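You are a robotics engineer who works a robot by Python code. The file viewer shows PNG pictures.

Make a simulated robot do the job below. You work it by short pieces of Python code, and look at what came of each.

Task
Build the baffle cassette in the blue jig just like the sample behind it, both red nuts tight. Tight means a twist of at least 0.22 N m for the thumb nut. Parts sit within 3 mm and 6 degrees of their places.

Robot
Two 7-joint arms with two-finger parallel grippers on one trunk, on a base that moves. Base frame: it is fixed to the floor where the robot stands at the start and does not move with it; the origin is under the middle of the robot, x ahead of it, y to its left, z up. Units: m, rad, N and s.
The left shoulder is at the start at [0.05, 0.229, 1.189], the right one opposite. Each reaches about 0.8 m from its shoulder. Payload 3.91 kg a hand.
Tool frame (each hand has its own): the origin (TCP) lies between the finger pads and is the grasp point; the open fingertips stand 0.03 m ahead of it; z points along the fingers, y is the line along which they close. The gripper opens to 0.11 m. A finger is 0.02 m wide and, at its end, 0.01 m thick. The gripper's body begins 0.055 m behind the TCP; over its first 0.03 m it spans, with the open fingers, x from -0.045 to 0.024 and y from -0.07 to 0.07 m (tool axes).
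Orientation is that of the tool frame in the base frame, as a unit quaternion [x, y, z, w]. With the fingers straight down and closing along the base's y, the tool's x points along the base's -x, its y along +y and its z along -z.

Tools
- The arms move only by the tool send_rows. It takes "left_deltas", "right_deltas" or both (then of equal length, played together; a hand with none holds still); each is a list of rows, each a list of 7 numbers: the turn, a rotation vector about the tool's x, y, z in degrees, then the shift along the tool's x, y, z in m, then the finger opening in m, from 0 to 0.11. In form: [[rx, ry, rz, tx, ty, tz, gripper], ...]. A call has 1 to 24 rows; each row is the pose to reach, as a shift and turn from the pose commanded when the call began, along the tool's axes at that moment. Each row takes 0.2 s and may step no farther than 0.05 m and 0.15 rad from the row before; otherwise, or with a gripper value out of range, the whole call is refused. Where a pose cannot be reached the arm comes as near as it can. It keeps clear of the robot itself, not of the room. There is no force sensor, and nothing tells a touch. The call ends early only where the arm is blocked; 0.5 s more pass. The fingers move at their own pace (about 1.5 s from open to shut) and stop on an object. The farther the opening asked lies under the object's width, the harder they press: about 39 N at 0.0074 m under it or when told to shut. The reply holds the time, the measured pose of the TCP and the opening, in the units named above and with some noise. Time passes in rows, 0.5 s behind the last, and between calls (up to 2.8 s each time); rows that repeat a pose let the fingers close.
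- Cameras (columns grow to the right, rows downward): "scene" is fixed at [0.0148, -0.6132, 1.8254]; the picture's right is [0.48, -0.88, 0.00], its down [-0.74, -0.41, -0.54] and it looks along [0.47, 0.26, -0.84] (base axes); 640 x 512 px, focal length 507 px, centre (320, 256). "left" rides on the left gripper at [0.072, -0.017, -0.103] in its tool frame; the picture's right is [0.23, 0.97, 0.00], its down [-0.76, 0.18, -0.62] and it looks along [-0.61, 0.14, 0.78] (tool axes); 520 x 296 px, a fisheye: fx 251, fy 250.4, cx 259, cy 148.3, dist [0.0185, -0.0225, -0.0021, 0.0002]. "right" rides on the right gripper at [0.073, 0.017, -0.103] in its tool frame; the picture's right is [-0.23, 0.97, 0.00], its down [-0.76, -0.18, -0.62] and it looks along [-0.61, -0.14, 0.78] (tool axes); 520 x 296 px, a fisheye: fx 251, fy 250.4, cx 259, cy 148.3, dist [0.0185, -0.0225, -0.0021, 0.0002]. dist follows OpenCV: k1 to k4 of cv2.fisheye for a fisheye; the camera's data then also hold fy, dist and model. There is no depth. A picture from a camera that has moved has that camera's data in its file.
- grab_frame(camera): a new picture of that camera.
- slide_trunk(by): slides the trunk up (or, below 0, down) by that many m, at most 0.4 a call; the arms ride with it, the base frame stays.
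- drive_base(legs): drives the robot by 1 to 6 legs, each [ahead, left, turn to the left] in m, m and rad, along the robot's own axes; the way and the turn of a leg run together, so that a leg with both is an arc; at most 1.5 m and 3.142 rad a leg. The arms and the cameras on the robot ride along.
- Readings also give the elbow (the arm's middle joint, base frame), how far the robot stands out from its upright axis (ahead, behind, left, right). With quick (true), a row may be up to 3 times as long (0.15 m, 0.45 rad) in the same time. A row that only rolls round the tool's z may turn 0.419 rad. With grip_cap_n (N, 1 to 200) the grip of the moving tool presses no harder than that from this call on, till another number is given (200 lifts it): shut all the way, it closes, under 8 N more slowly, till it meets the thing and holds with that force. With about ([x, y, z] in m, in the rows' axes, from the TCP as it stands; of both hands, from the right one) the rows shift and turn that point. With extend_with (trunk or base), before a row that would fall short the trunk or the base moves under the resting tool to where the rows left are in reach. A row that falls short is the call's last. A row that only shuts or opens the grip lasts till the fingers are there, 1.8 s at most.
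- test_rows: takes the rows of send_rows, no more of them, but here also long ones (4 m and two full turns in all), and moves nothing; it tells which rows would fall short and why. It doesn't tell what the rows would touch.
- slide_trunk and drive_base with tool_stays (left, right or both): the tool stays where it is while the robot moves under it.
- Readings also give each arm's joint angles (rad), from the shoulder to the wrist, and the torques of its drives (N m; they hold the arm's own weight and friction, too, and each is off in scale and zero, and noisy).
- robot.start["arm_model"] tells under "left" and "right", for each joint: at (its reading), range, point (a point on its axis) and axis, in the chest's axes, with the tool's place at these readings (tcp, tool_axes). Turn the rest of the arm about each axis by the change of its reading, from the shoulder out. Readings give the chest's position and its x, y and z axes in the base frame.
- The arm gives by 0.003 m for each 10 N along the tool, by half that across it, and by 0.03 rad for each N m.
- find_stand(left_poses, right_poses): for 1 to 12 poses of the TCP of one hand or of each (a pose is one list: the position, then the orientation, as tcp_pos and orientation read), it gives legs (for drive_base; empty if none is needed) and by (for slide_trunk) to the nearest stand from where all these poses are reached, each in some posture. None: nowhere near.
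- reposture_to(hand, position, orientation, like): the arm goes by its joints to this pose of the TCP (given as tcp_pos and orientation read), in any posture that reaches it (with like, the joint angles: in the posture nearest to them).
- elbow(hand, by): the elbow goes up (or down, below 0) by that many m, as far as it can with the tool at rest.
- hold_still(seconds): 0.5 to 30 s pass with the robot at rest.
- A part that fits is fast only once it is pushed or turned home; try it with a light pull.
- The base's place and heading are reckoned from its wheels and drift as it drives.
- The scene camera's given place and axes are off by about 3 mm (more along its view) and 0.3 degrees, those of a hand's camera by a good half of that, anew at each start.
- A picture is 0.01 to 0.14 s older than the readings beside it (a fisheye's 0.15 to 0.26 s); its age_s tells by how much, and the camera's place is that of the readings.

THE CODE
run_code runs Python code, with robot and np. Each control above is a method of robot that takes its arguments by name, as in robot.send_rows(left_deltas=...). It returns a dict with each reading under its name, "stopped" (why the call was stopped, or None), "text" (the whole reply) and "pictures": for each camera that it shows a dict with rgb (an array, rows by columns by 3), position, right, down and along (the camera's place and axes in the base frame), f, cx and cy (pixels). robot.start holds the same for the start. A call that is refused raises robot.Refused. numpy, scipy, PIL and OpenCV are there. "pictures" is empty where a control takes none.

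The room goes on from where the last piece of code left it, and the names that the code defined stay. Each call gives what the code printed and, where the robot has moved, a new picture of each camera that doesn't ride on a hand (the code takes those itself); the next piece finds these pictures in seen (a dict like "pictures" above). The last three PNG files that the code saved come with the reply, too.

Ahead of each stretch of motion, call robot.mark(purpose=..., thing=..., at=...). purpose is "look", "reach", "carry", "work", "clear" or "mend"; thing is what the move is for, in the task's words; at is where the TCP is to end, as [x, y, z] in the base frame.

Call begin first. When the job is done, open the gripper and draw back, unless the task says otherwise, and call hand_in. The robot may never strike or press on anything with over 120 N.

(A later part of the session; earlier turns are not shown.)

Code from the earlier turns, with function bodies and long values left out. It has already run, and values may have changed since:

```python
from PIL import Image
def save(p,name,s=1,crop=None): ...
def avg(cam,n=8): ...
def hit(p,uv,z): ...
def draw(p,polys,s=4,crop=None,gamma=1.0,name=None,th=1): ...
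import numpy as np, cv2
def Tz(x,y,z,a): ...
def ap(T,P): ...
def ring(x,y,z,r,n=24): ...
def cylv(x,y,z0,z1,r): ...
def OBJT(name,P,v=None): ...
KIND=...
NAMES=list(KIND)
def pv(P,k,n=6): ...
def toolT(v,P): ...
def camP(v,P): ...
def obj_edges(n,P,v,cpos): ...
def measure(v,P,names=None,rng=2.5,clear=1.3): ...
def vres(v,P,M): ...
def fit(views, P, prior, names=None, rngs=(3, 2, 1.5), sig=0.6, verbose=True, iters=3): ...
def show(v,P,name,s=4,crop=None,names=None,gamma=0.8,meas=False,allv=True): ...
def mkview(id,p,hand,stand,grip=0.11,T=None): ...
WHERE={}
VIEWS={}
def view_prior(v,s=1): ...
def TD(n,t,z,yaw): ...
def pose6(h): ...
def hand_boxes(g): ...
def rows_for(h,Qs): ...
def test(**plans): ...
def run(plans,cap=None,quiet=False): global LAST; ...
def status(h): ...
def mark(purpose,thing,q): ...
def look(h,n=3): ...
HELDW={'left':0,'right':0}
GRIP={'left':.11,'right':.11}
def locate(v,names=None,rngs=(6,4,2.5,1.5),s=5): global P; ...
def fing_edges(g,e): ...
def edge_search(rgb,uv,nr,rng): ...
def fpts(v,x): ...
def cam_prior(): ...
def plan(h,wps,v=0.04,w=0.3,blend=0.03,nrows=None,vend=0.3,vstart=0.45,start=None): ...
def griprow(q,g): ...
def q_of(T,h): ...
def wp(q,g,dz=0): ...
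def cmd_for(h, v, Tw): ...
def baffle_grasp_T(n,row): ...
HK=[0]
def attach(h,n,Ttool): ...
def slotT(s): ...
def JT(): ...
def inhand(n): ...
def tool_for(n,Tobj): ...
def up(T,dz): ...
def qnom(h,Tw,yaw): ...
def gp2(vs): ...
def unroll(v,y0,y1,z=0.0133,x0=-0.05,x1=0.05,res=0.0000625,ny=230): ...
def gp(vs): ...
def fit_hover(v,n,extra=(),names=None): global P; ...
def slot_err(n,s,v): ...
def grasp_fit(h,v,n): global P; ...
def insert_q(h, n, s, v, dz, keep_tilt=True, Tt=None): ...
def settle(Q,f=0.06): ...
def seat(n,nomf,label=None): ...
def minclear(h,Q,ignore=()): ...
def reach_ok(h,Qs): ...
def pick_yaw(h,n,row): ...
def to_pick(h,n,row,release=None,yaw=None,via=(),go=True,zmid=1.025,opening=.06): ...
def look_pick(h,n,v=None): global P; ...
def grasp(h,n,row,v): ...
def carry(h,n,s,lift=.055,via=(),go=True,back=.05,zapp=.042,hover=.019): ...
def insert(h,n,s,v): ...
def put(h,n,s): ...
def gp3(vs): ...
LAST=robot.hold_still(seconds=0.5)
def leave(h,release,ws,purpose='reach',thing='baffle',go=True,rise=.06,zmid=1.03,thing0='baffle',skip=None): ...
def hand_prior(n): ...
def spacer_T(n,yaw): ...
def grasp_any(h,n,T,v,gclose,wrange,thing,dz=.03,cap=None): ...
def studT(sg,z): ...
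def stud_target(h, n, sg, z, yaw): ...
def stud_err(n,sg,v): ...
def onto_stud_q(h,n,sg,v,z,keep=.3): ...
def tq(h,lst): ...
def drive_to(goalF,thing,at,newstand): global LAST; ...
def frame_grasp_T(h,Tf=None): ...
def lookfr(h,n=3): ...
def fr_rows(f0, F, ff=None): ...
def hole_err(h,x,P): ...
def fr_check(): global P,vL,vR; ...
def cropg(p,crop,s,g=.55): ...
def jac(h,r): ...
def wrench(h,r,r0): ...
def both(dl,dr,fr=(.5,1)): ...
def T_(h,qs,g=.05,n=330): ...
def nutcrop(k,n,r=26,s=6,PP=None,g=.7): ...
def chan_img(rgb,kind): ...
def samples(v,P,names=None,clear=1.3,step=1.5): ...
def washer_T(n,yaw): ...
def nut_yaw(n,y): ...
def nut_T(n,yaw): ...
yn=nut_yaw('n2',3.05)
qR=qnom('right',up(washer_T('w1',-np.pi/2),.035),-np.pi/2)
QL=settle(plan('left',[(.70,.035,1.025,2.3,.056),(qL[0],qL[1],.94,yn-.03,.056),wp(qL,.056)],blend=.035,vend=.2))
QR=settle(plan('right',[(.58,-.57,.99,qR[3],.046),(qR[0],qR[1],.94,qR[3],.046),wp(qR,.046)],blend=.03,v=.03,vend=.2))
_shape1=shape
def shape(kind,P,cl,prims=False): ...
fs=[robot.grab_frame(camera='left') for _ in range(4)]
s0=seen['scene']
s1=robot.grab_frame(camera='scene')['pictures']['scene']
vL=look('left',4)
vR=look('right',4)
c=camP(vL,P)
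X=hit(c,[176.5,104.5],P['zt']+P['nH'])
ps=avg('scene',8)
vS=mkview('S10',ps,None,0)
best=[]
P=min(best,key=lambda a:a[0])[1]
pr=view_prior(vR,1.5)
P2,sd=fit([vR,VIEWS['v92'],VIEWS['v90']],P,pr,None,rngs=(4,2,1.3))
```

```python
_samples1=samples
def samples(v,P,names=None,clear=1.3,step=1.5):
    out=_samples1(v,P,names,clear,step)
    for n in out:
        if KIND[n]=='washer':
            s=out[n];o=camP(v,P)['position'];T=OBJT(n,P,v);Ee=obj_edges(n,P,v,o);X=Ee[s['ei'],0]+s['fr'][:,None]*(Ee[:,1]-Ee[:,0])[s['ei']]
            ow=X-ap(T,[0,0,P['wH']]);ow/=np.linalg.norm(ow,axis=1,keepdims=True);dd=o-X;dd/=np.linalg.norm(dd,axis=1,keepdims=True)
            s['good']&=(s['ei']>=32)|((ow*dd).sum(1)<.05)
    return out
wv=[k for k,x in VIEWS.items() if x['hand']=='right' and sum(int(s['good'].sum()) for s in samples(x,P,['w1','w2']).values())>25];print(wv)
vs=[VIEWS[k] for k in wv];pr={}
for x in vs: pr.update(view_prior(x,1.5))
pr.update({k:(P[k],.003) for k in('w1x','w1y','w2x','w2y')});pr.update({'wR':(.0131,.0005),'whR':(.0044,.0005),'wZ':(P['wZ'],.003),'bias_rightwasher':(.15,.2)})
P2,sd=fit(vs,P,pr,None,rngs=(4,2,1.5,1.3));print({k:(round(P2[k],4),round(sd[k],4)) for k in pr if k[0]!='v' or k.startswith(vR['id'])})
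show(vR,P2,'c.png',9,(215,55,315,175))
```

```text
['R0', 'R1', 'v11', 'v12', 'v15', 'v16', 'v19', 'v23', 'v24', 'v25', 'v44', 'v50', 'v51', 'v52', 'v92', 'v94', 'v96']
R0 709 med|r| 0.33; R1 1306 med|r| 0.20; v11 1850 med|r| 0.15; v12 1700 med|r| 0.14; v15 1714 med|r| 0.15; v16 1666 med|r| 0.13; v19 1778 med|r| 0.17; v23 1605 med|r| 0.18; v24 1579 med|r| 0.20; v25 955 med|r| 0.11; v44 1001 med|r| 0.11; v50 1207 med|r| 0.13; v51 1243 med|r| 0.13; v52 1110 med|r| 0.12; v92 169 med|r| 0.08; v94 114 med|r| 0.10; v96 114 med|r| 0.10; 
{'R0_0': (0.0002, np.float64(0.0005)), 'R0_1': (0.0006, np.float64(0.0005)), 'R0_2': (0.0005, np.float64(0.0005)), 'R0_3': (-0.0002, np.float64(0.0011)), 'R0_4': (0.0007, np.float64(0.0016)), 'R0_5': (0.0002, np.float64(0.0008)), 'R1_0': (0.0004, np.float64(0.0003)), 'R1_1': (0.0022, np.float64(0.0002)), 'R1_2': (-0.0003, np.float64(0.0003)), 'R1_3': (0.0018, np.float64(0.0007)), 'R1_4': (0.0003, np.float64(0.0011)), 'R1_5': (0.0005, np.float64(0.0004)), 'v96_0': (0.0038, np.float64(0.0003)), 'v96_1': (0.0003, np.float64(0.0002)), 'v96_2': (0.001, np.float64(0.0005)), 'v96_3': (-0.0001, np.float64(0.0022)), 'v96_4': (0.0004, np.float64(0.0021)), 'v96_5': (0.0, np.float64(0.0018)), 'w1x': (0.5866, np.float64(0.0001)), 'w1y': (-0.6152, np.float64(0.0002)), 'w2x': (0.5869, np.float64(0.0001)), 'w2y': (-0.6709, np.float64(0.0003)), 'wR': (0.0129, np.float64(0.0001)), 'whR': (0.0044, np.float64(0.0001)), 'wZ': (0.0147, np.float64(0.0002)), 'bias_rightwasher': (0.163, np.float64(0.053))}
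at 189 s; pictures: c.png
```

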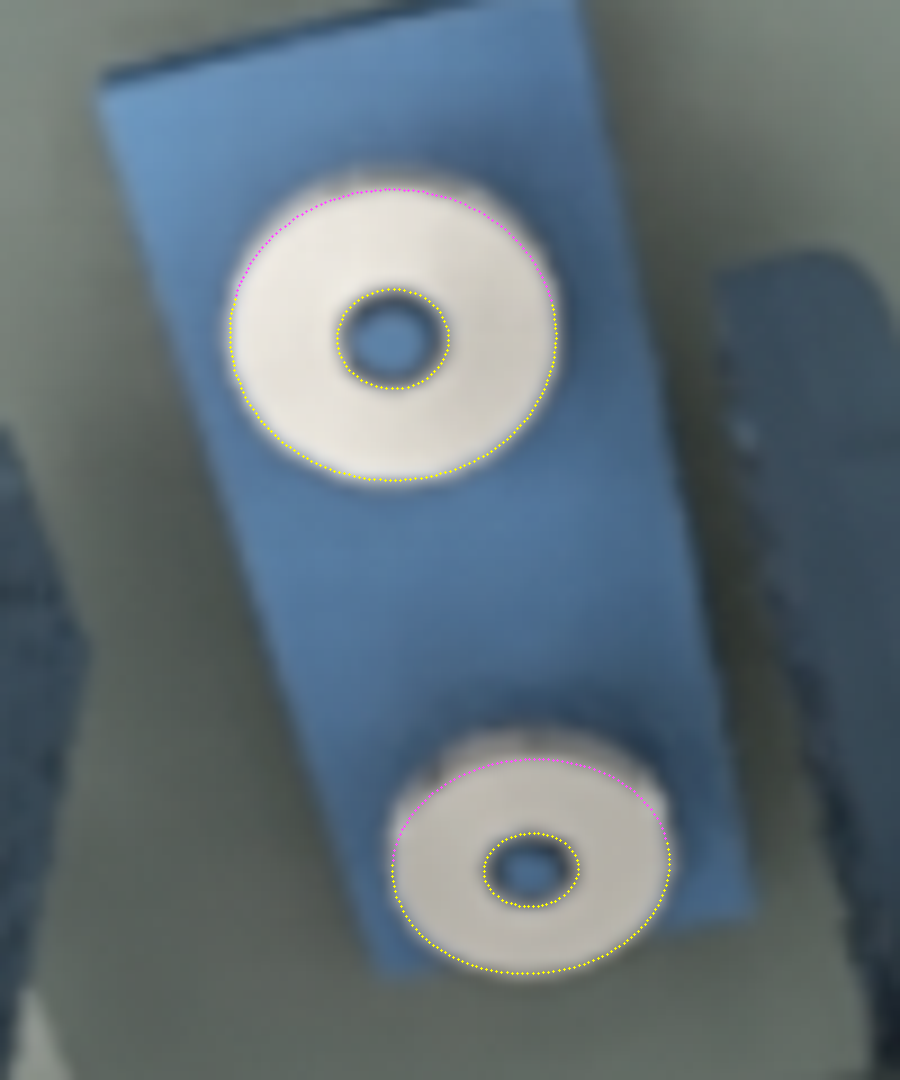

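```python
P=P2;P['wH']=.0042;P['wZ']=.0135;P['n2x'],P['n2y']=.7822,.2265;vL['skip']=('n2',)
h='right';q=cmd_for(h,vR,washer_T('w1',-np.pi/2));q[4:6]=np.clip(q[4:6]*.5,-.006,.006);g=GRIP[h];print(np.round((q-pose6(h))*1e3,1))
Q=plan(h,[wp(q,g,.02),wp(q,g)],v=.02,blend=.01,nrows=4);print(minclear(h,Q));reach_ok(h,Q);QR=np.r_[Q,griprow(Q,.0205)]
qL=qnom('left',up(nut_T('n2',yn),.042),yn);QL=settle(plan('left',[wp(qL,.056)],v=.03));reach_ok('left',QL)
mark('reach','washer',q);run({'right':QR,'left':QL})
vL=look('left');vR=look('right')
save(vR['p'],'a.png',6,(200,60,330,200));show(vL,P,'b.png',2)
```

```text
[ -0.3  -4.8 -37.8  -1.6   1.   -0.5]
[('finger', 'w1', 8.7, 3), ('finger', 'w2', 36.3, 3), ('body', 'w2', 77.5, 3)]
right t=191.4 cmd [ 0.588  -0.6169  0.8593 -1.5737  0.001  -0.0005] err mm [-1.1 -0.2  1.6] mrad(F) [-4.  3.  3.] grip 0.0252 q [1.147, 1.707, -1.663, 2.084, -1.791, 1.1, -1.145] tau [3.6, 3.42, 4.56, 0.92, 0.03, -0.01, 0.02] elb [ 0.34  -0.709  1.193] chest z 1.1827
left t=191.4 cmd [0.7845 0.2281 0.8936 3.0172 0.     0.    ] err mm [-2.8  0.8 -0.3] mrad(F) [4. 4. 6.] grip 0.0561 q [1.587, 1.114, -1.909, 1.548, -1.555, 1.253, 0.314] tau [14.82, 1.31, 6.25, -0.7, -0.03, 0.03, 0.17] elb [0.517 0.329 1.18 ] chest z 1.1827
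at 191 s; pictures: scene, a.png, b.png
```

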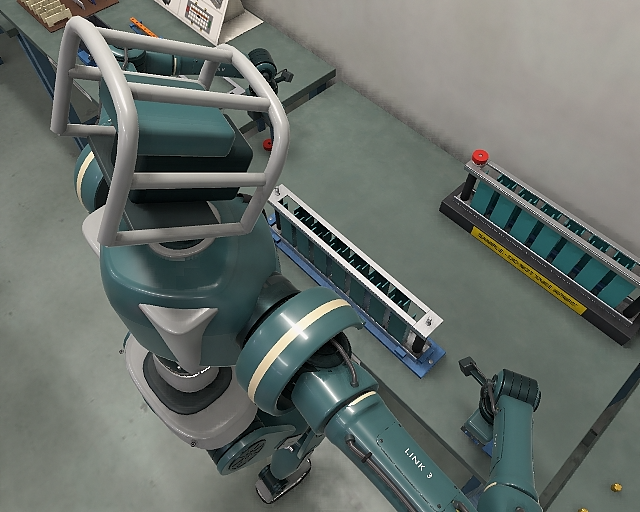

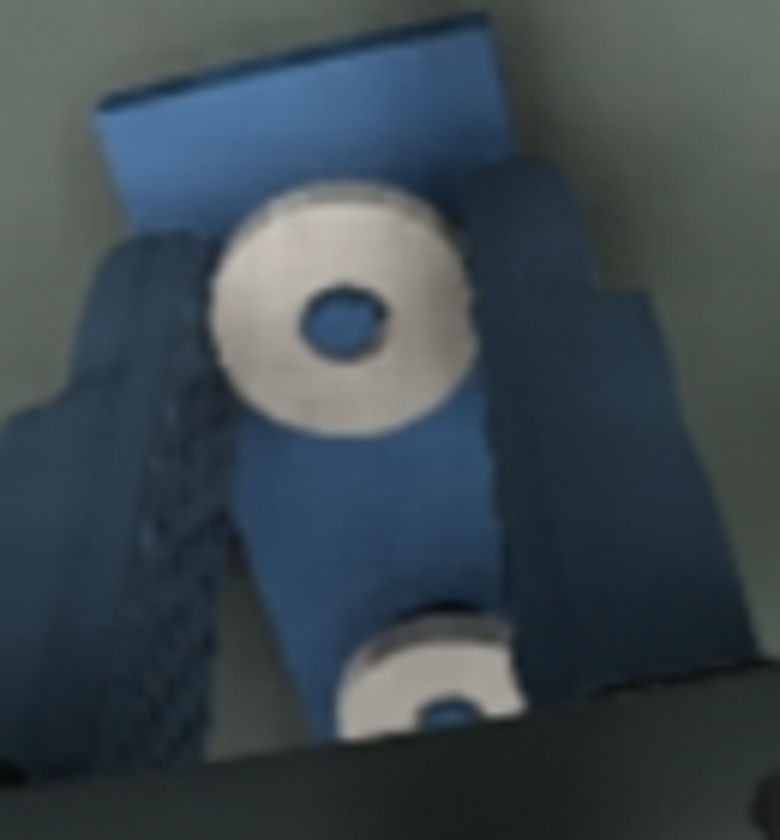

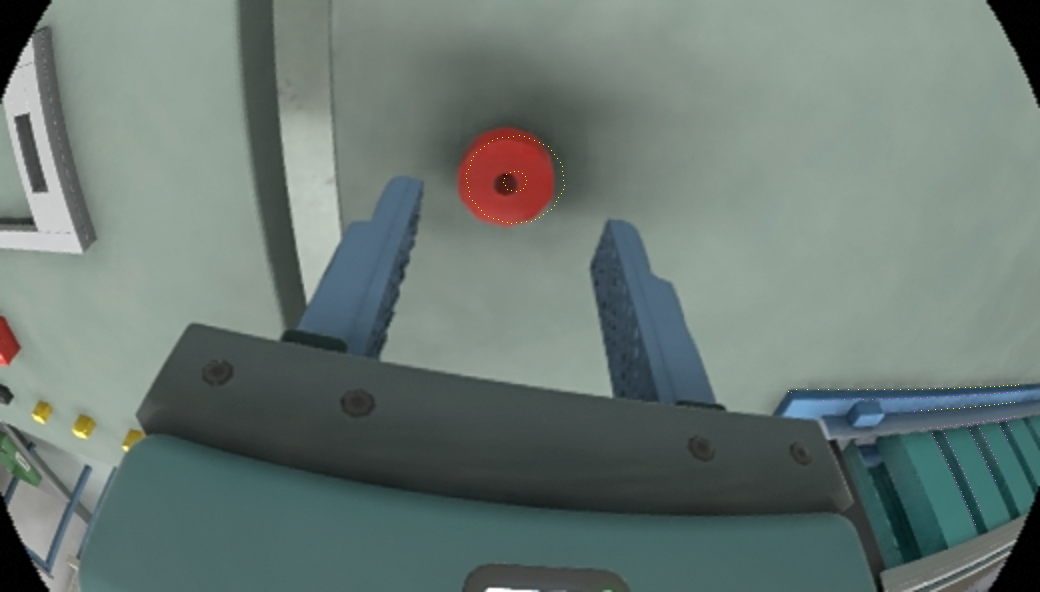

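```python
def samples(v,P,names=None,clear=1.3,step=1.5):
    out=_samples1(v,P,names,clear,step)
    for n in out:
        if KIND[n] in('washer','nut'):
            H,k=(P['wH'],32) if KIND[n]=='washer' else (P['nH'],12)
            s=out[n];o=camP(v,P)['position'];T=OBJT(n,P,v);Ee=obj_edges(n,P,v,o);X=Ee[s['ei'],0]+s['fr'][:,None]*(Ee[:,1]-Ee[:,0])[s['ei']]
            ow=X-ap(T,[0,0,H]);ow/=np.linalg.norm(ow,axis=1,keepdims=True);dd=o-X;dd/=np.linalg.norm(dd,axis=1,keepdims=True)
            s['good']&=(s['ei']>=k)|((ow*dd).sum(1)<.05)
    return out
def fit_nut(v,n,rng=6):
    global P
    best=[]
    for a0 in np.arange(4)*np.pi/24:
        pr=view_prior(v,1.5);pr.update({n+'x':(P[n+'x'],.004),n+'y':(P[n+'y'],.004),n+'a':(a0,.12)});Pa=dict(P);Pa[n+'a']=a0
        Pa,sd=fit([v],Pa,pr,None,rngs=(rng,3,2,1.3),verbose=False);m=measure(v,Pa,[n],1.5);r=vres(v,Pa,m)[m[n]['ei']<12];best.append((float(np.std(r)),Pa));print(round(np.std(r),3),len(r),np.round([Pa[n+k] for k in 'xya'],4),np.round(pv(Pa,v['id']+'_')*1e3,1))
    P=min(best,key=lambda a:a[0])[1]
fit_nut(vL,'n2')
grasp_fit('right',vR,'w1');HELDW['right']=.0255
a=show(vR,P,None,8,(225,75,300,150));b=show(vL,P,None,8,(215,50,290,125));Image.fromarray(np.concatenate([a,b],1)).save('a.png')
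```

```text
0.337 58 [0.7808 0.2294 0.0349] [ 0.   0.3  0.3  0.1 -0.  -0.3]
0.328 59 [0.7809 0.2294 0.2134] [ 0.1  0.3  0.1  0.2 -0.  -0.4]
0.293 58 [0.7808 0.2294 0.3688] [ 0.2  0.2 -0.1  0.4  0.1 -0.5]
0.294 58 [0.7808 0.2294 0.4379] [ 0.2  0.2 -0.   0.3  0.1 -0.4]
v98 view [ 0.8 -0.5  0.   0.   0.1  0. ] moved [ 0.1 -0.2  0. ] in tool [ 2.4  1.4 28. ] axis [   -2.3    -0.9 -1000. ] x [  -2. 1000.   -1.]
at 191 s; pictures: a.png
```

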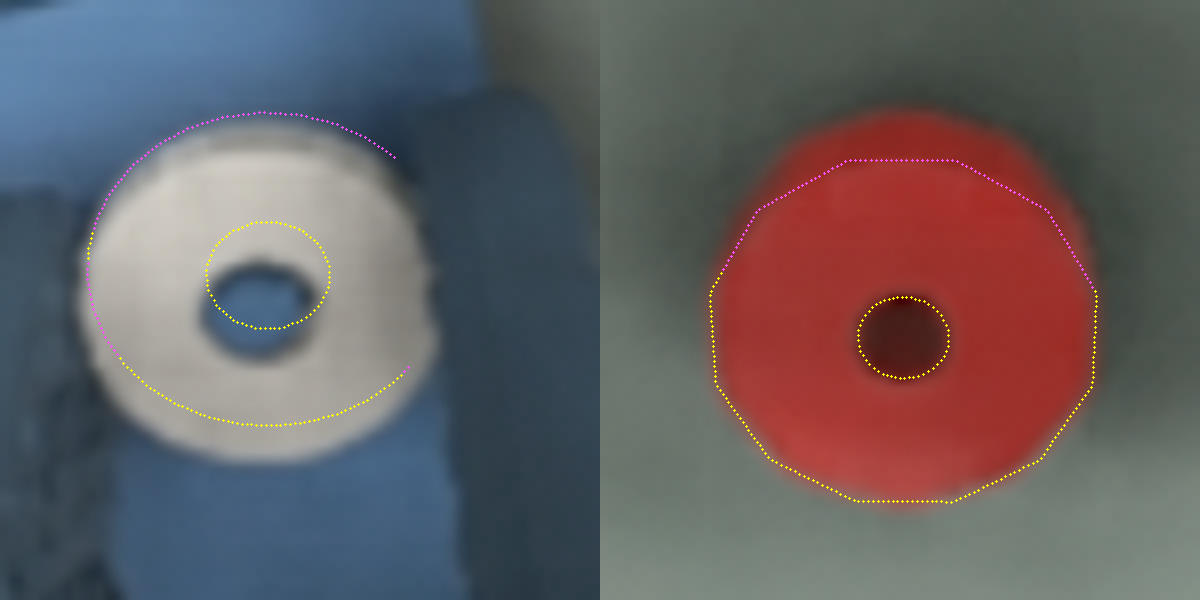

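```python
P['n2a']=.139
def round_fit(v,n,rng=7,s=(.004,.002,.002,.01,.01,.001),show_=True):
    # pose of a held round part in the tool, from the picture alone
    global P
    w=WHERE[n];k=w[2];v['where'][n]=w
    pr={k+str(i):(P[k+str(i)],a) for i,a in enumerate(s)}
    P,sd=fit([v],P,pr,[n],rngs=(rng,4,2,1.3) if rng>4 else (rng,2,1.3),verbose=False);T=inhand(n);r=vres(v,P,measure(v,P,[n],1.3))
    print(n,'in tool',np.round(T[:3,3]*1e3,2),'axis',np.round(T[:3,2]*1e3,1),'sd',np.round([sd[k+str(i)]*1e3 for i in range(3)],2),'res',len(r),'%.2f'%np.median(abs(r)))
round_fit(vR,'w1',s=(.002,.004,.001,.01,.01,.001))
locate(vR,['w1','w2'],(3,2),1) if False else None
show(vR,P,'a.png',10,(225,75,300,150),names=['w1'])
```

```text
w1 in tool [-0.18  0.26 27.42] axis [    0.3    -0.5 -1000. ] sd [0.45 0.28 0.73] res 60 0.08
at 191 s; pictures: a.png
```

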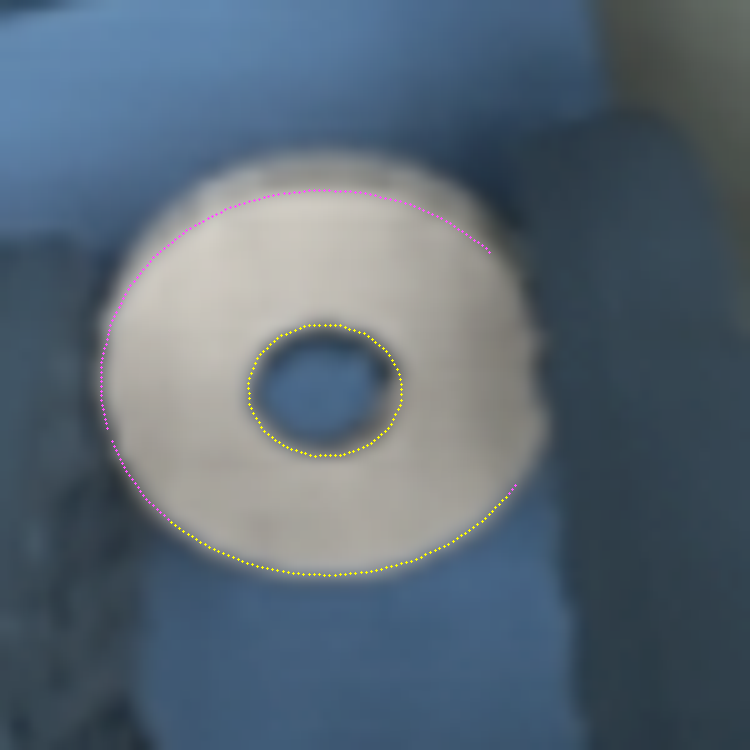

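```python
h='right';n='w1';g=GRIP[h];q0=pose6(h);y=-np.pi/2
q=qnom(h,tool_for(n,stud_target(h,n,-1,P['sZ']+.008,y)),y)+np.array([0,-.002,-.001,0,0,0])
QR=settle(plan(h,[wp(q0,g,.04),(q[0]-.005,q[1]-.07,q[2]+.028,q[3],g,q[4],q[5]),wp(q,g,.028),wp(q,g)],blend=.02,v=.035,vend=.15));print(len(QR),minclear(h,QR));reach_ok(h,QR)
h='left';qn=cmd_for(h,vL,nut_T('n2',yn));qn[4:6]=np.clip(qn[4:6]*.5,-.006,.006);g=GRIP[h];print(np.round((qn-pose6(h))*1e3,1))
Q=plan(h,[wp(qn,g,.022),wp(qn,g)],v=.02,blend=.01,nrows=4);print(minclear(h,Q));reach_ok(h,Q);QL=np.r_[Q,griprow(Q,.027)]
print(np.round(QR,3))
```

```text
12 [('held', 'studs', 7.0, 11), ('finger', 'studs', 8.8, 11), ('finger', 'fr', 25.2, 11)]
[  1.    2.8 -42.   -5.6  -2.1  -2.6]
[('finger', 'n2', 9.1, 3), ('body', 'n2', 70.2, 3), ('cam', 'n2', 106.1, 3)]
[[ 0.588 -0.617  0.875 -1.574  0.001 -0.001  0.02 ]
 [ 0.59  -0.609  0.907 -1.574  0.001 -0.     0.02 ]
 [ 0.596 -0.588  0.933 -1.573  0.001 -0.     0.02 ]
 [ 0.603 -0.567  0.959 -1.573  0.001 -0.     0.02 ]
 [ 0.609 -0.545  0.985 -1.573  0.001  0.     0.02 ]
 [ 0.615 -0.524  1.01  -1.572  0.     0.     0.02 ]
 [ 0.621 -0.501  1.034 -1.572  0.     0.     0.02 ]
 [ 0.624 -0.468  1.04  -1.572  0.     0.001  0.02 ]
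 [ 0.627 -0.435  1.036 -1.572  0.     0.001  0.02 ]
 [ 0.627 -0.429  1.017 -1.572  0.     0.001  0.02 ]
 [ 0.627 -0.429  1.012 -1.572  0.     0.001  0.02 ]
 [ 0.627 -0.429  1.012 -1.572  0.     0.001  0.02 ]]
at 191 s; pictures: scene
```

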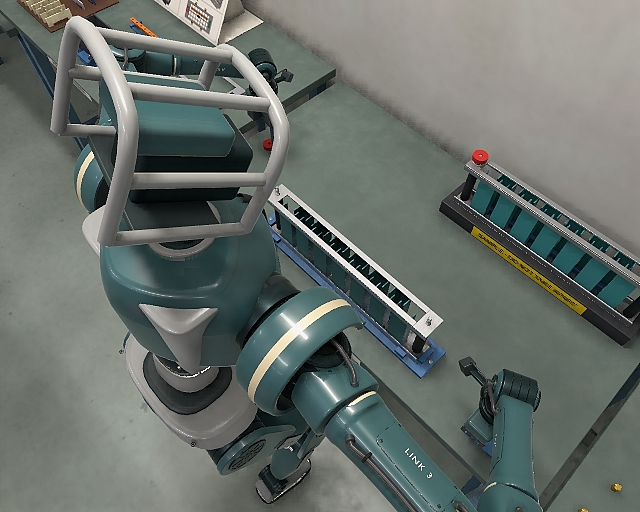

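```python
QL=np.r_[Q,Q[-1:],griprow(Q,.027)]
mark('carry','washer',q);run({'right':QR,'left':QL})
vL=look('left');vR=look('right')
round_fit(vR,'w1',3,s=(.001,.001,.0005,.01,.01,.001))
locate(vR,[x for x in NAMES if x!='w1'],(5,3,2,1.3),3);stud_err('w1',-1,vR);print(np.round((toolT(vR,P)[:3,3]-vR['cmd'][:3,3])*1e3,1))
show(vR,P,'a.png',6,(185,0,335,170));save(vL['p'],'b.png',6,(190,60,320,190))
```

```text
right t=194.1 cmd [ 0.6272 -0.4293  1.0117 -1.5721  0.0003  0.0005] err mm [ 0.5 -0.2  0.4] mrad(F) [-4.  2.  1.] grip 0.0252 q [1.445, 1.25, -1.354, 2.36, -1.531, 1.669, -0.466] tau [8.33, 1.03, 4.92, 0.33, 0.1, 0.03, -0.01] elb [ 0.476 -0.688  1.175] chest z 1.1831
left t=194.1 cmd [ 0.7855  0.2309  0.8516  3.0116 -0.0021 -0.0026] err mm [-3.3  0.4 -0.5] mrad(F) [-4.  2. 11.] grip 0.0312 q [1.492, 1.082, -1.918, 1.487, -1.571, 1.152, 0.295] tau [14.73, 1.62, 6.07, -0.7, -0.05, 0.03, 0.14] elb [0.523 0.324 1.162] chest z 1.1831
w1 in tool [-0.04  0.29 27.36] axis [    1.7    -0.4 -1000. ] sd [0.33 0.25 0.45] res 60 0.13
v100 pose offset [ 3.7  0.3 -0.3 -1.3  1.5 -0.4]
w1 on stud: xy mm [0.33 1.55] bottom z 166.0 (stud top 158.2) axis mrad [-0.9  3.5]
[-1.2  1.7  0.7]
at 194 s; pictures: scene, a.png, b.png
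```

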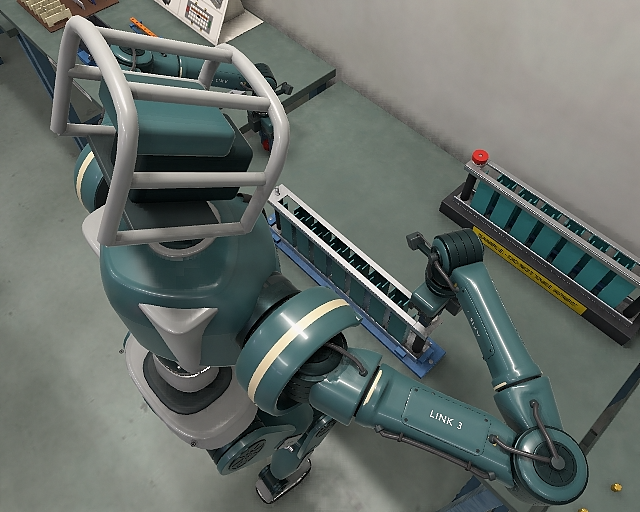

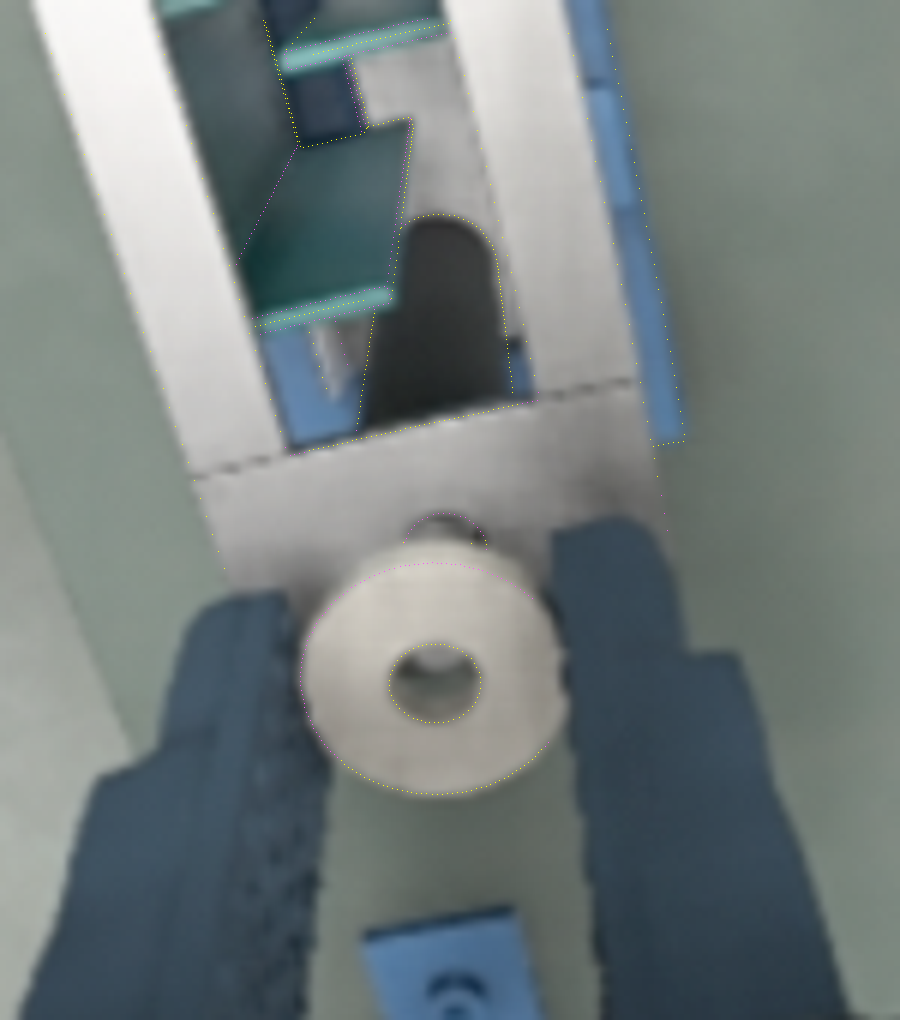

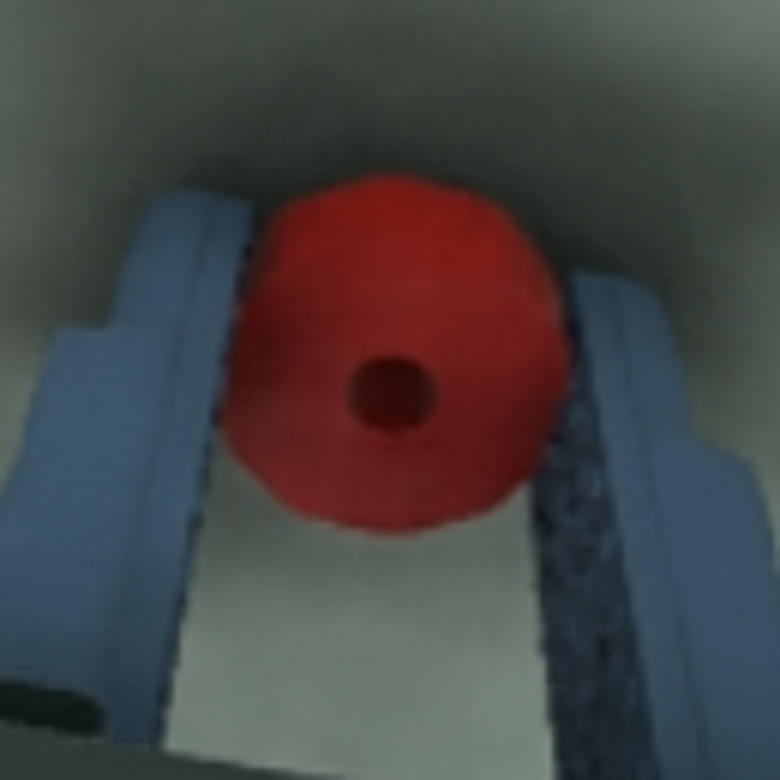

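```python
def tipdraw(v,sg,crop,s=14,n=None,g=.7):
    c=camP(v,P);polys=[(ap(JT(),np.r_[r_,r_[:1]]),col) for r_,col in((ring(0,sg*P['sY'],P['sZ'],.0031),(255,0,0)),(ring(0,sg*P['sY'],P['sZ']-.001,.0039),(0,255,255)))]
    return draw(c,polys,s,crop,g)
a=tipdraw(vR,-1,(240,80,280,130));b=tipdraw(VIEWS['v90'],-1,(248,95,288,145));c_=tipdraw(VIEWS['v89'],1,(226,100,266,150))
Image.fromarray(np.concatenate([a,b,c_],1)).save('a.png')
```

```text
at 194 s; pictures: a.png
```

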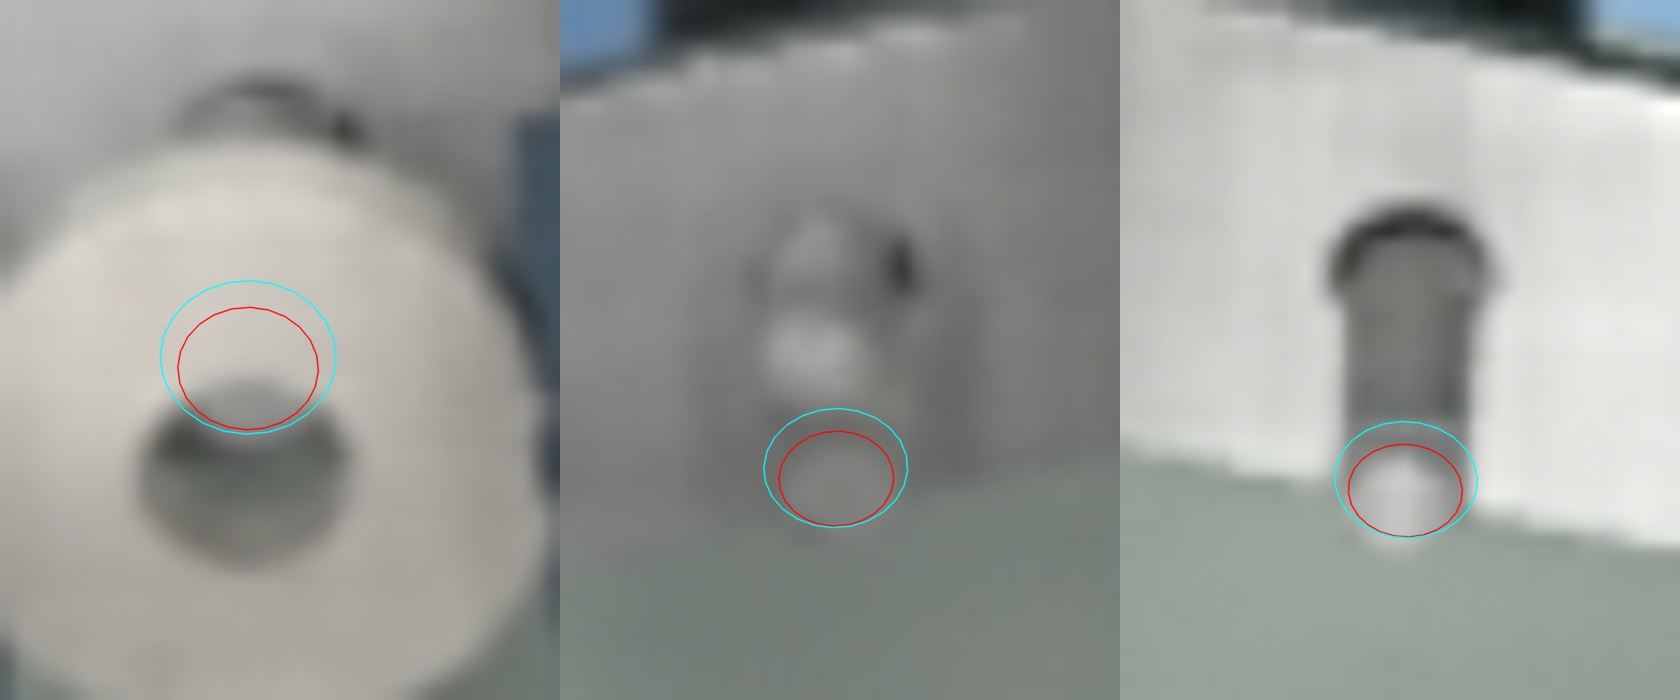

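```python
P['sZ']=.1593
def to_stud(h,n,sg,v,z,dzs,keep=1,adj=(0,0,0)):
    q=onto_stud_q(h,n,sg,v,z,keep);q[:3]+=adj;q[3]=pose6(h)[3];print(np.round((q-pose6(h))*1e3,1))
    Q=np.array([np.r_[q+[0,0,dz,0,0,0],GRIP[h]] for dz in dzs]);reach_ok(h,Q);return Q
def chk(h,n,sg,crop=None):
    v=look(h);round_fit(v,n,3,s=(.001,.001,.0005,.01,.01,.001))
    locate(v,[x for x in NAMES if x!=n],(5,3,2,1.3),3);stud_err(n,sg,v);print('true-cmd',np.round((toolT(v,P)[:3,3]-v['cmd'][:3,3])*1e3,1))
    show(v,P,'a.png',6,crop or ((185,0,335,170) if h=='right' else (180,0,330,170)));return v
r0=LAST;Q=to_stud('right','w1',-1,vR,P['sZ']-.004,(.008,.005,.0003,0))
mark('carry','washer',Q[-1]);run({'right':Q});print(np.round(wrench('right',LAST,r0),2))
vR=chk('right','w1',-1)
```

```text
[ -0.3  -1.5 -10.7   0.   -0.    0. ]
right t=195.1 cmd [ 0.6269 -0.4309  1.001  -1.5721  0.0003  0.0005] err mm [-2.  -0.6 -0.2] mrad(F) [-5.  0.  4.] grip 0.0252 q [1.419, 1.26, -1.37, 2.365, -1.564, 1.646, -0.473] tau [7.51, 1.15, 4.53, 0.44, -0.02, -0.11, 0.0] elb [ 0.473 -0.687  1.169] chest z 1.1831
[ 0.71  0.48  2.92 -0.16  0.31  0.01]
w1 in tool [-0.11  0.31 27.36] axis [   -0.1    -0.8 -1000. ] sd [0.39 0.27 0.46] res 49 0.14
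v101 pose offset [ 3.6  0.8 -1.5  0.4  1.  -0.2]
w1 on stud: xy mm [-0.44 -0.03] bottom z 156.5 (stud top 159.3) axis mrad [0.2 2.6]
true-cmd [-1.6  1.8  1.9]
at 195 s; pictures: scene, a.png
```

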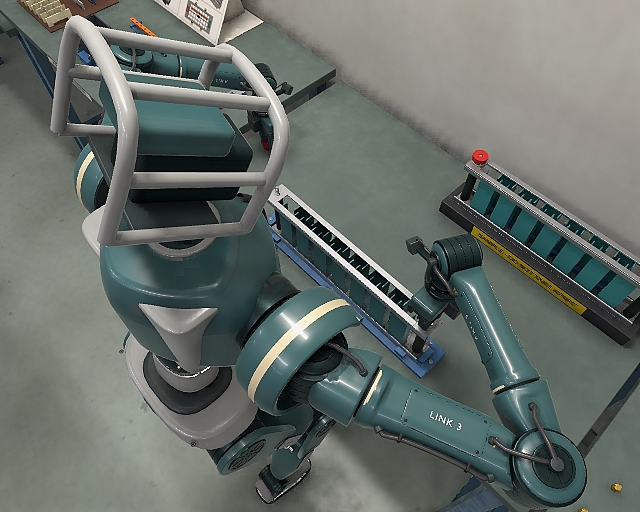

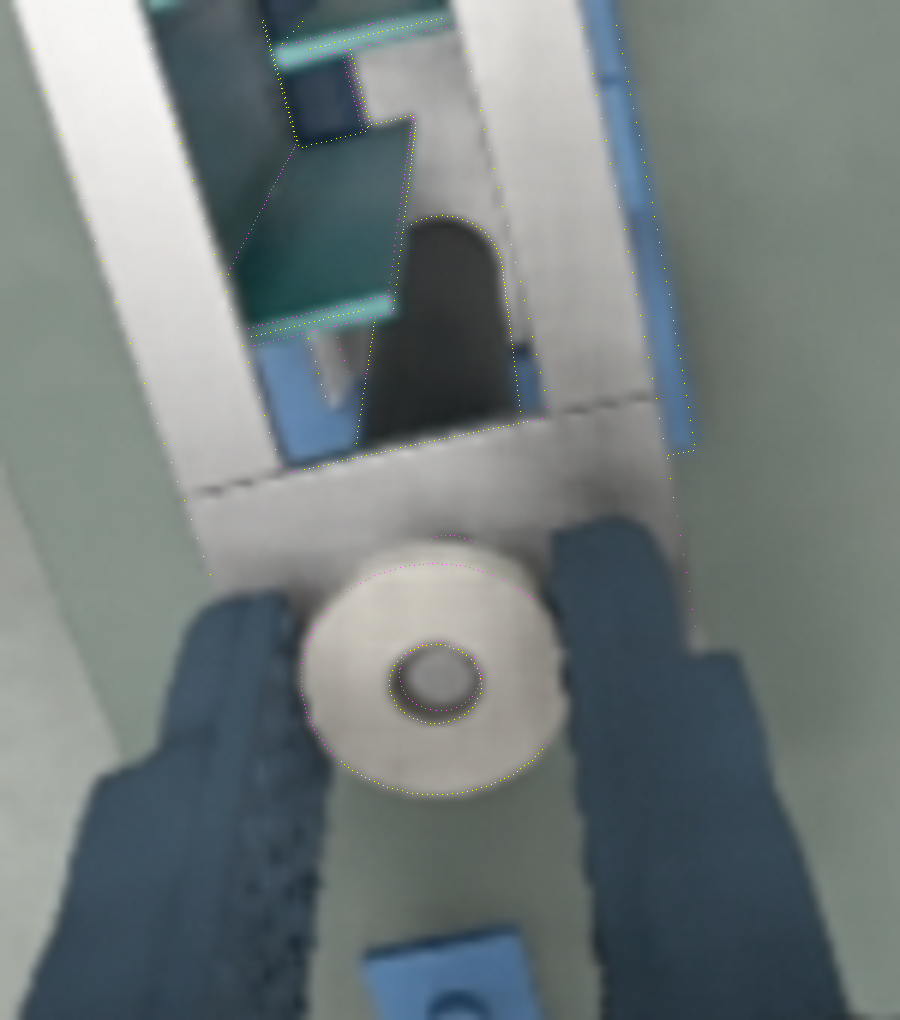

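```python
r0=LAST;Q=to_stud('right','w1',-1,vR,.1410,(.009,.003,.0003,0),adj=(-.0001,0,.0008))
mark('carry','washer',Q[-1]);run({'right':Q});print(np.round(wrench('right',LAST,r0),2))
vR=chk('right','w1',-1)
# meanwhile: where the nut sits in the left hand
vL=look('left',5);P['n2x'],P['n2y']=(toolT(vL,P)@[0,0,.03,1])[:2]
HK[0]+=1;key='H%d_'%HK[0]
for i in range(6):P[key+str(i)]=0.
Tin=np.linalg.inv(TD(0,0,.0325,0))@Tz(0,0,0,np.pi/12);WHERE['n2']=('hand','left',key,Tin);HELDW['left']=.0325
round_fit(vL,'n2',s=(.003,.002,.001,.01,.01,.1));show(vL,P,'b.png',9,(210,75,300,165),names=['n2'],gamma=.5)
```

```text
[  0.3   0.  -14.7   0.    0.   -0. ]
right t=196.0 cmd [ 0.6273 -0.4308  0.9863 -1.5721  0.0003  0.0005] err mm [-1.2 -1.8  3.2] mrad(F) [-4.  2.  4.] grip 0.0252 q [1.384, 1.262, -1.389, 2.361, -1.609, 1.616, -0.48] tau [7.07, 1.21, 4.1, 0.49, -0.02, -0.15, 0.01] elb [ 0.467 -0.688  1.166] chest z 1.1832
[ 0.43  0.2   1.81 -0.07  0.1   0.01]
w1 in tool [-0.03  0.33 27.38] axis [   -0.2    -1.  -1000. ] sd [0.42 0.34 0.47] res 28 0.12
v102 pose offset [ 4.   1.7 -0.1 -1.8  0.1 -0.9]
w1 on stud: xy mm [ 0.2  -0.44] bottom z 142.6 (stud top 159.3) axis mrad [-2.4  2.9]
true-cmd [-1.4  1.2  2.8]
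n2 in tool [ 1.02 -0.27 31.99] axis [    2.9    -1.8 -1000. ] sd [0.5  0.23 0.75] res 68 0.29
at 196 s; pictures: scene, a.png, b.png
```

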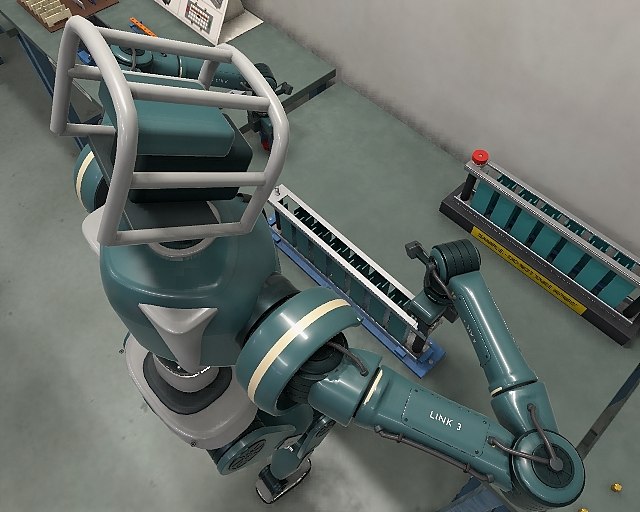

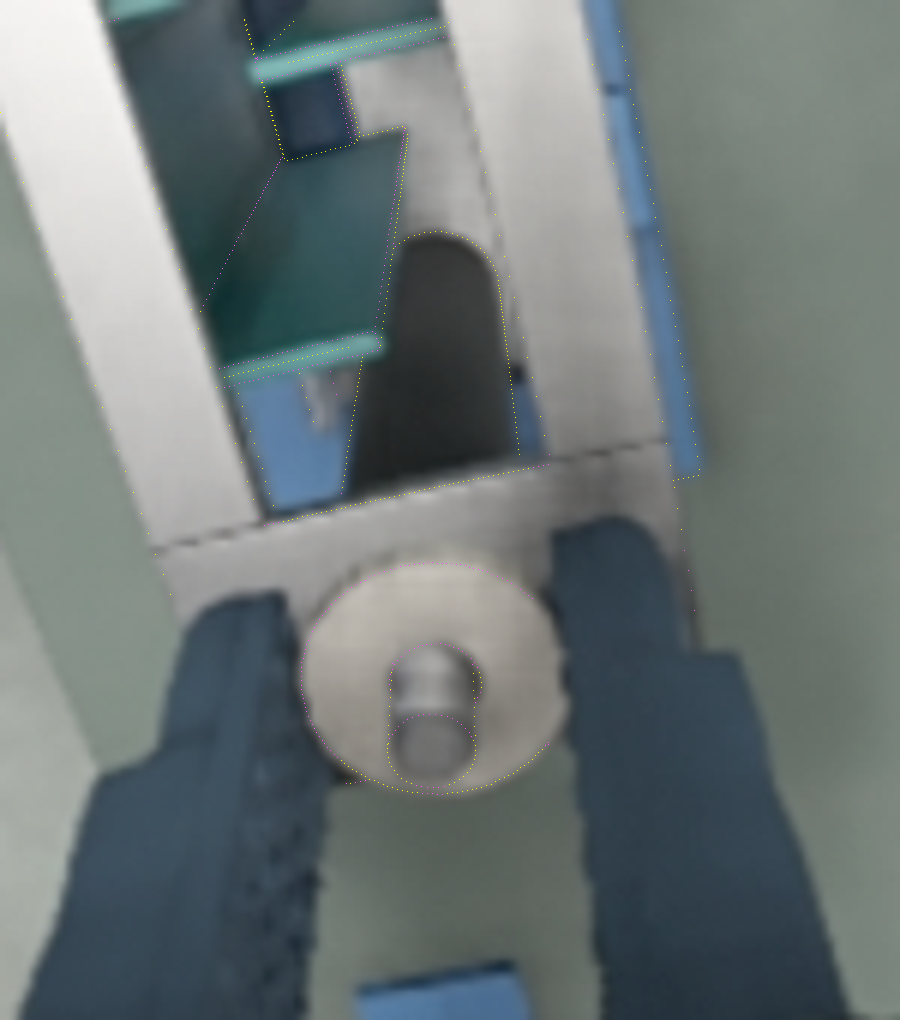

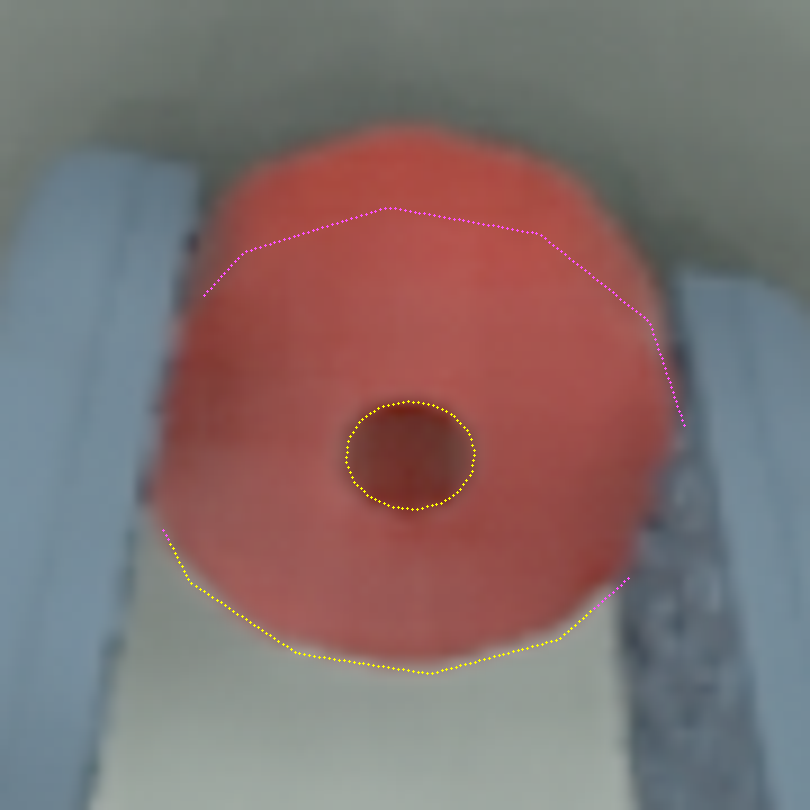

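```python
P['frZ']=.1373
seat('w1',studT(-1,lambda P:P['frZ']),'washR')
h='right';q0=np.r_[pose6(h),GRIP[h]];pre=griprow(q0,.046);y=-np.pi/2
qR=qnom(h,up(washer_T('w2',y),.035),y)+np.array([0,-.004,0,0,0,0])
QR=settle(plan(h,[wp(q0,.046,.05),(q0[0]-.01,q0[1]-.08,q0[2]+.045,y,.046),(qR[0],qR[1],.94,qR[3],.046),wp(qR,.046)],start=pre[-1],blend=.025,vend=.2));print(len(QR),minclear(h,QR,[('finger','w1')]));reach_ok(h,QR)
h='left';n='n2';g=GRIP[h];q0l=pose6(h);y=4.42
q=qnom(h,tool_for(n,stud_target(h,n,-1,P['sZ']+.008,y)),y)+np.array([0,0,-.001,0,0,0])
QL=settle(plan(h,[wp(q0l,g,.04),(.745,.02,1.04,3.5,g),(q[0]+.05,q[1]+.10,q[2]+.028,q[3]-.15,g),wp(q,g,.028),wp(q,g)],blend=.03,vend=.15));print(len(QL),minclear(h,QL));reach_ok(h,QL)
print(np.round(QL,3));print(np.round(QR,3))
Rr=np.r_[QR,np.repeat(QR[-1:],24,0)][:len(QL)]
print(robot.test_rows(left_deltas=rows_for('left',QL[-24:]),right_deltas=rows_for('right',Rr[-24:]))['text'][:500])
```

```text
12 [('finger', 'fr', 5.4, 0), ('finger', 'studs', 9.4, 0), ('finger', 's1', 9.7, 0)]
23 [('held', 'studs', 7.0, 22), ('finger', 'studs', 14.4, 22), ('held', 'w1', 24.8, 22)]
Traceback (most recent call last):
  File "code132", line 8, in <module>
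    QL=settle(plan(h,[wp(q0l,g,.04),(.745,.02,1.04,3.5,g),(q[0]+.05,q[1]+.10,q[2]+.028,q[3]-.15,g),wp(q,g,.028),wp(q,g)],blend=.03,vend=.15));print(len(QL),minclear(h,QL));reach_ok(h,QL)
                                                                                                                                                                            ~~~~~~~~^^^^^^
RuntimeError: left hand would fall short: row 19, 20, 21, 22, 23 (row 19: the arm would meet the other arm; short by 0.033 m and 0.052 rad; no clear posture reaches the last pose from here; it does with the base -0.071 m ahead and -0.071 to the left; with extend_with the robot looks for a place from which the rows are in reach)
at 196 s; pictures: scene
```

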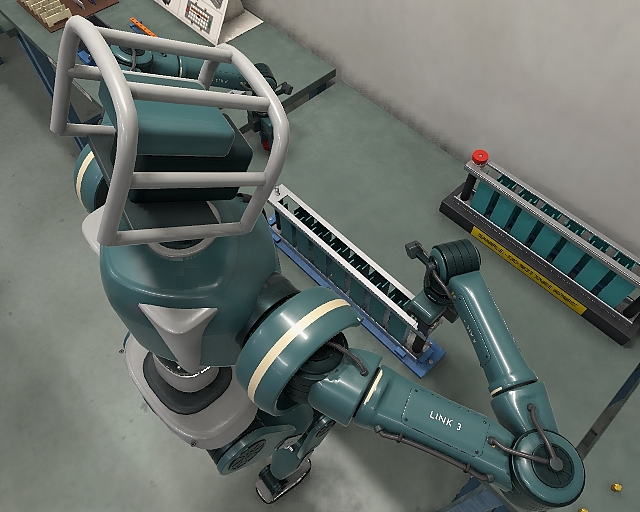

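```python
def pad(Q,n): return np.r_[Q,np.repeat(Q[-1:],n-len(Q),0)] if len(Q)<n else Q
def reach2(pl):
    n=max(len(Q) for Q in pl.values());ix=np.arange(n) if n<=24 else np.linspace(0,n-1,24).astype(int)
    t=robot.test_rows(**{h+'_deltas':rows_for(h,pad(Q,n)[ix]) for h,Q in pl.items()})['text'];print(t[:600]);return 'every row is in reach' in t and 'short' not in t
print(np.round(QL,3));print(np.round(QR,3))
ok=reach2({'left':QL,'right':QR})
# the full turning range at this stud, with the right hand at the washer
Qt=np.r_[QL[::3],[np.r_[q+[0,0,-.012,-k*.41,0,0],g] for k in range(0,15)]]
reach2({'left':Qt,'right':QR[[2,5,8,11]]})
```

```text
[[ 0.785  0.231  0.869  3.012 -0.002 -0.003  0.027]
 [ 0.782  0.215  0.902  3.049 -0.002 -0.002  0.027]
 [ 0.776  0.184  0.925  3.121 -0.002 -0.002  0.027]
 [ 0.77   0.152  0.947  3.193 -0.001 -0.002  0.027]
 [ 0.764  0.121  0.969  3.266 -0.001 -0.001  0.027]
 [ 0.758  0.09   0.991  3.338 -0.001 -0.001  0.027]
 [ 0.752  0.059  1.013  3.411 -0.    -0.     0.027]
 [ 0.746  0.026  1.033  3.485 -0.    -0.     0.027]
 [ 0.739 -0.011  1.04   3.568  0.     0.     0.027]
 [ 0.732 -0.049  1.041  3.652  0.     0.     0.027]
 [ 0.724 -0.087  1.042  3.736  0.     0.     0.027]
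 [ 0.717 -0.125  1.042  3.819  0.     0.     0.027]
 [ 0.71  -0.163  1.043  3.903  0.     0.     0.027]
 [ 0.702 -0.201  1.043  3.987  0.     0.     0.027]
 [ 0.695 -0.239  1.044  4.071  0.     0.     0.027]
 [ 0.688 -0.277  1.045  4.154  0.     0.     0.027]
 [ 0.68  -0.315  1.045  4.237  0.     0.     0.027]
 [ 0.666 -0.351  1.045  4.302  0.001  0.     0.027]
 [ 0.649 -0.386  1.045  4.354  0.002  0.     0.027]
 [ 0.632 -0.42   1.043  4.406  0.003  0.001  0.027]
 [ 0.627 -0.429  1.023  4.419  0.003  0.001  0.027]
 [ 0.627 -0.429  1.018  4.419  0.003  0.001  0.027]
 [ 0.627 -0.429  1.017  4.419  0.003  0.001  0.027]]
[[ 0.627 -0.431  1.003 -1.572  0.     0.001  0.046]
 [ 0.625 -0.445  1.034 -1.572  0.     0.     0.046]
 [ 0.621 -0.482  1.033 -1.571  0.     0.     0.046]
 [ 0.616 -0.519  1.026 -1.571  0.     0.     0.046]
 [ 0.61  -0.551  1.008 -1.571  0.     0.     0.046]
 [ 0.604 -0.584  0.99  -1.571  0.     0.     0.046]
 [ 0.598 -0.616  0.972 -1.572  0.     0.     0.046]
 [ 0.592 -0.648  0.954 -1.572  0.     0.     0.046]
 [ 0.588 -0.672  0.927 -1.572  0.     0.     0.046]
 [ 0.588 -0.673  0.903 -1.572  0.     0.     0.046]
 [ 0.588 -0.673  0.896 -1.572  0.     0.     0.046]
 [ 0.588 -0.673  0.895 -1.572  0.     0.     0.046]]
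left hand would fall short: row 19, 20, 21, 22, 23 (row 19: joint 2 at its end (1 is at the shoulder); short by 0.005 m and 0.0 rad; no clear posture reaches the last pose from here; it does with the base -0.071 m ahead and -0.071 to the left; with extend_with the robot looks for a place from which the rows are in reach)
left hand would fall short: row 7, 8, 9, 10, 11, 12, 13, 14, 15, 16, 17, 18, 19, 20, 21, 22, 23 (row 7: joint 2 at its end (1 is at the shoulder); short by 0.005 m and 0.0 rad; no clear posture reaches the last pose from here; it does with the base -0.071 m ahead and -0.071 to the left; with extend_with the robot looks for a place from which the rows are in reach)
at 196 s; pictures: scene
```

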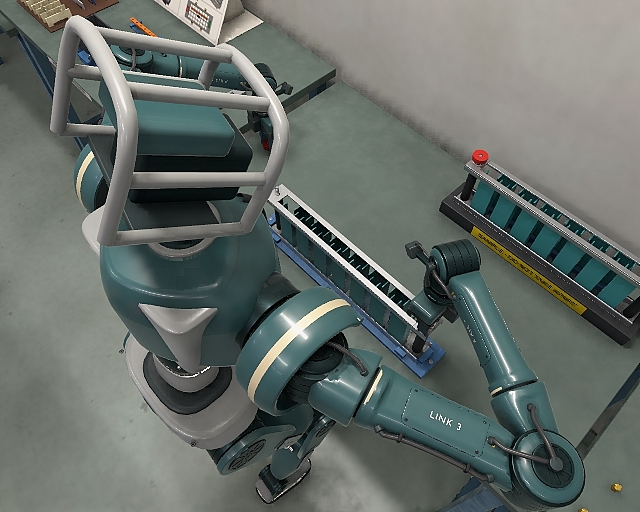

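```python
mark('clear','washer',q0);run({'right':pre},quiet=True)
mark('reach','washer',qR);run({'right':QR})
vR=look('right');pr=view_prior(vR,3);pr[vR['id']+'_0']=(.0035,.002);P[vR['id']+'_0']=.0035
P,_=fit([vR],P,pr,['w2'],rngs=(6,4,2,1.3));print(np.round(pv(P,vR['id']+'_')*1e3,1),np.round((toolT(vR,P)[:3,3]-vR['cmd'][:3,3])*1e3,1))
show(vR,P,'a.png',5,(180,0,340,180));save(avg('scene',4),'b.png',10,(400,295,460,355))
```

```text
right t=199.4 cmd [ 0.588  -0.6731  0.8951 -1.5721  0.      0.    ] err mm [-0.8 -0.8  0.1] mrad(F) [-3.  2.  4.] grip 0.0461 q [1.234, 1.803, -1.621, 1.974, -1.653, 1.192, -1.389] tau [2.93, 2.86, 5.14, 0.57, -0.09, -0.01, 0.07] elb [ 0.311 -0.706  1.198] chest z 1.1817
v104 71 med|r| 0.05; 
[ 3.9  0.4 -0.3 -0.1  0.1 -0. ] [-1.9  1.   0.5]
at 199 s; pictures: scene, a.png, b.png
```

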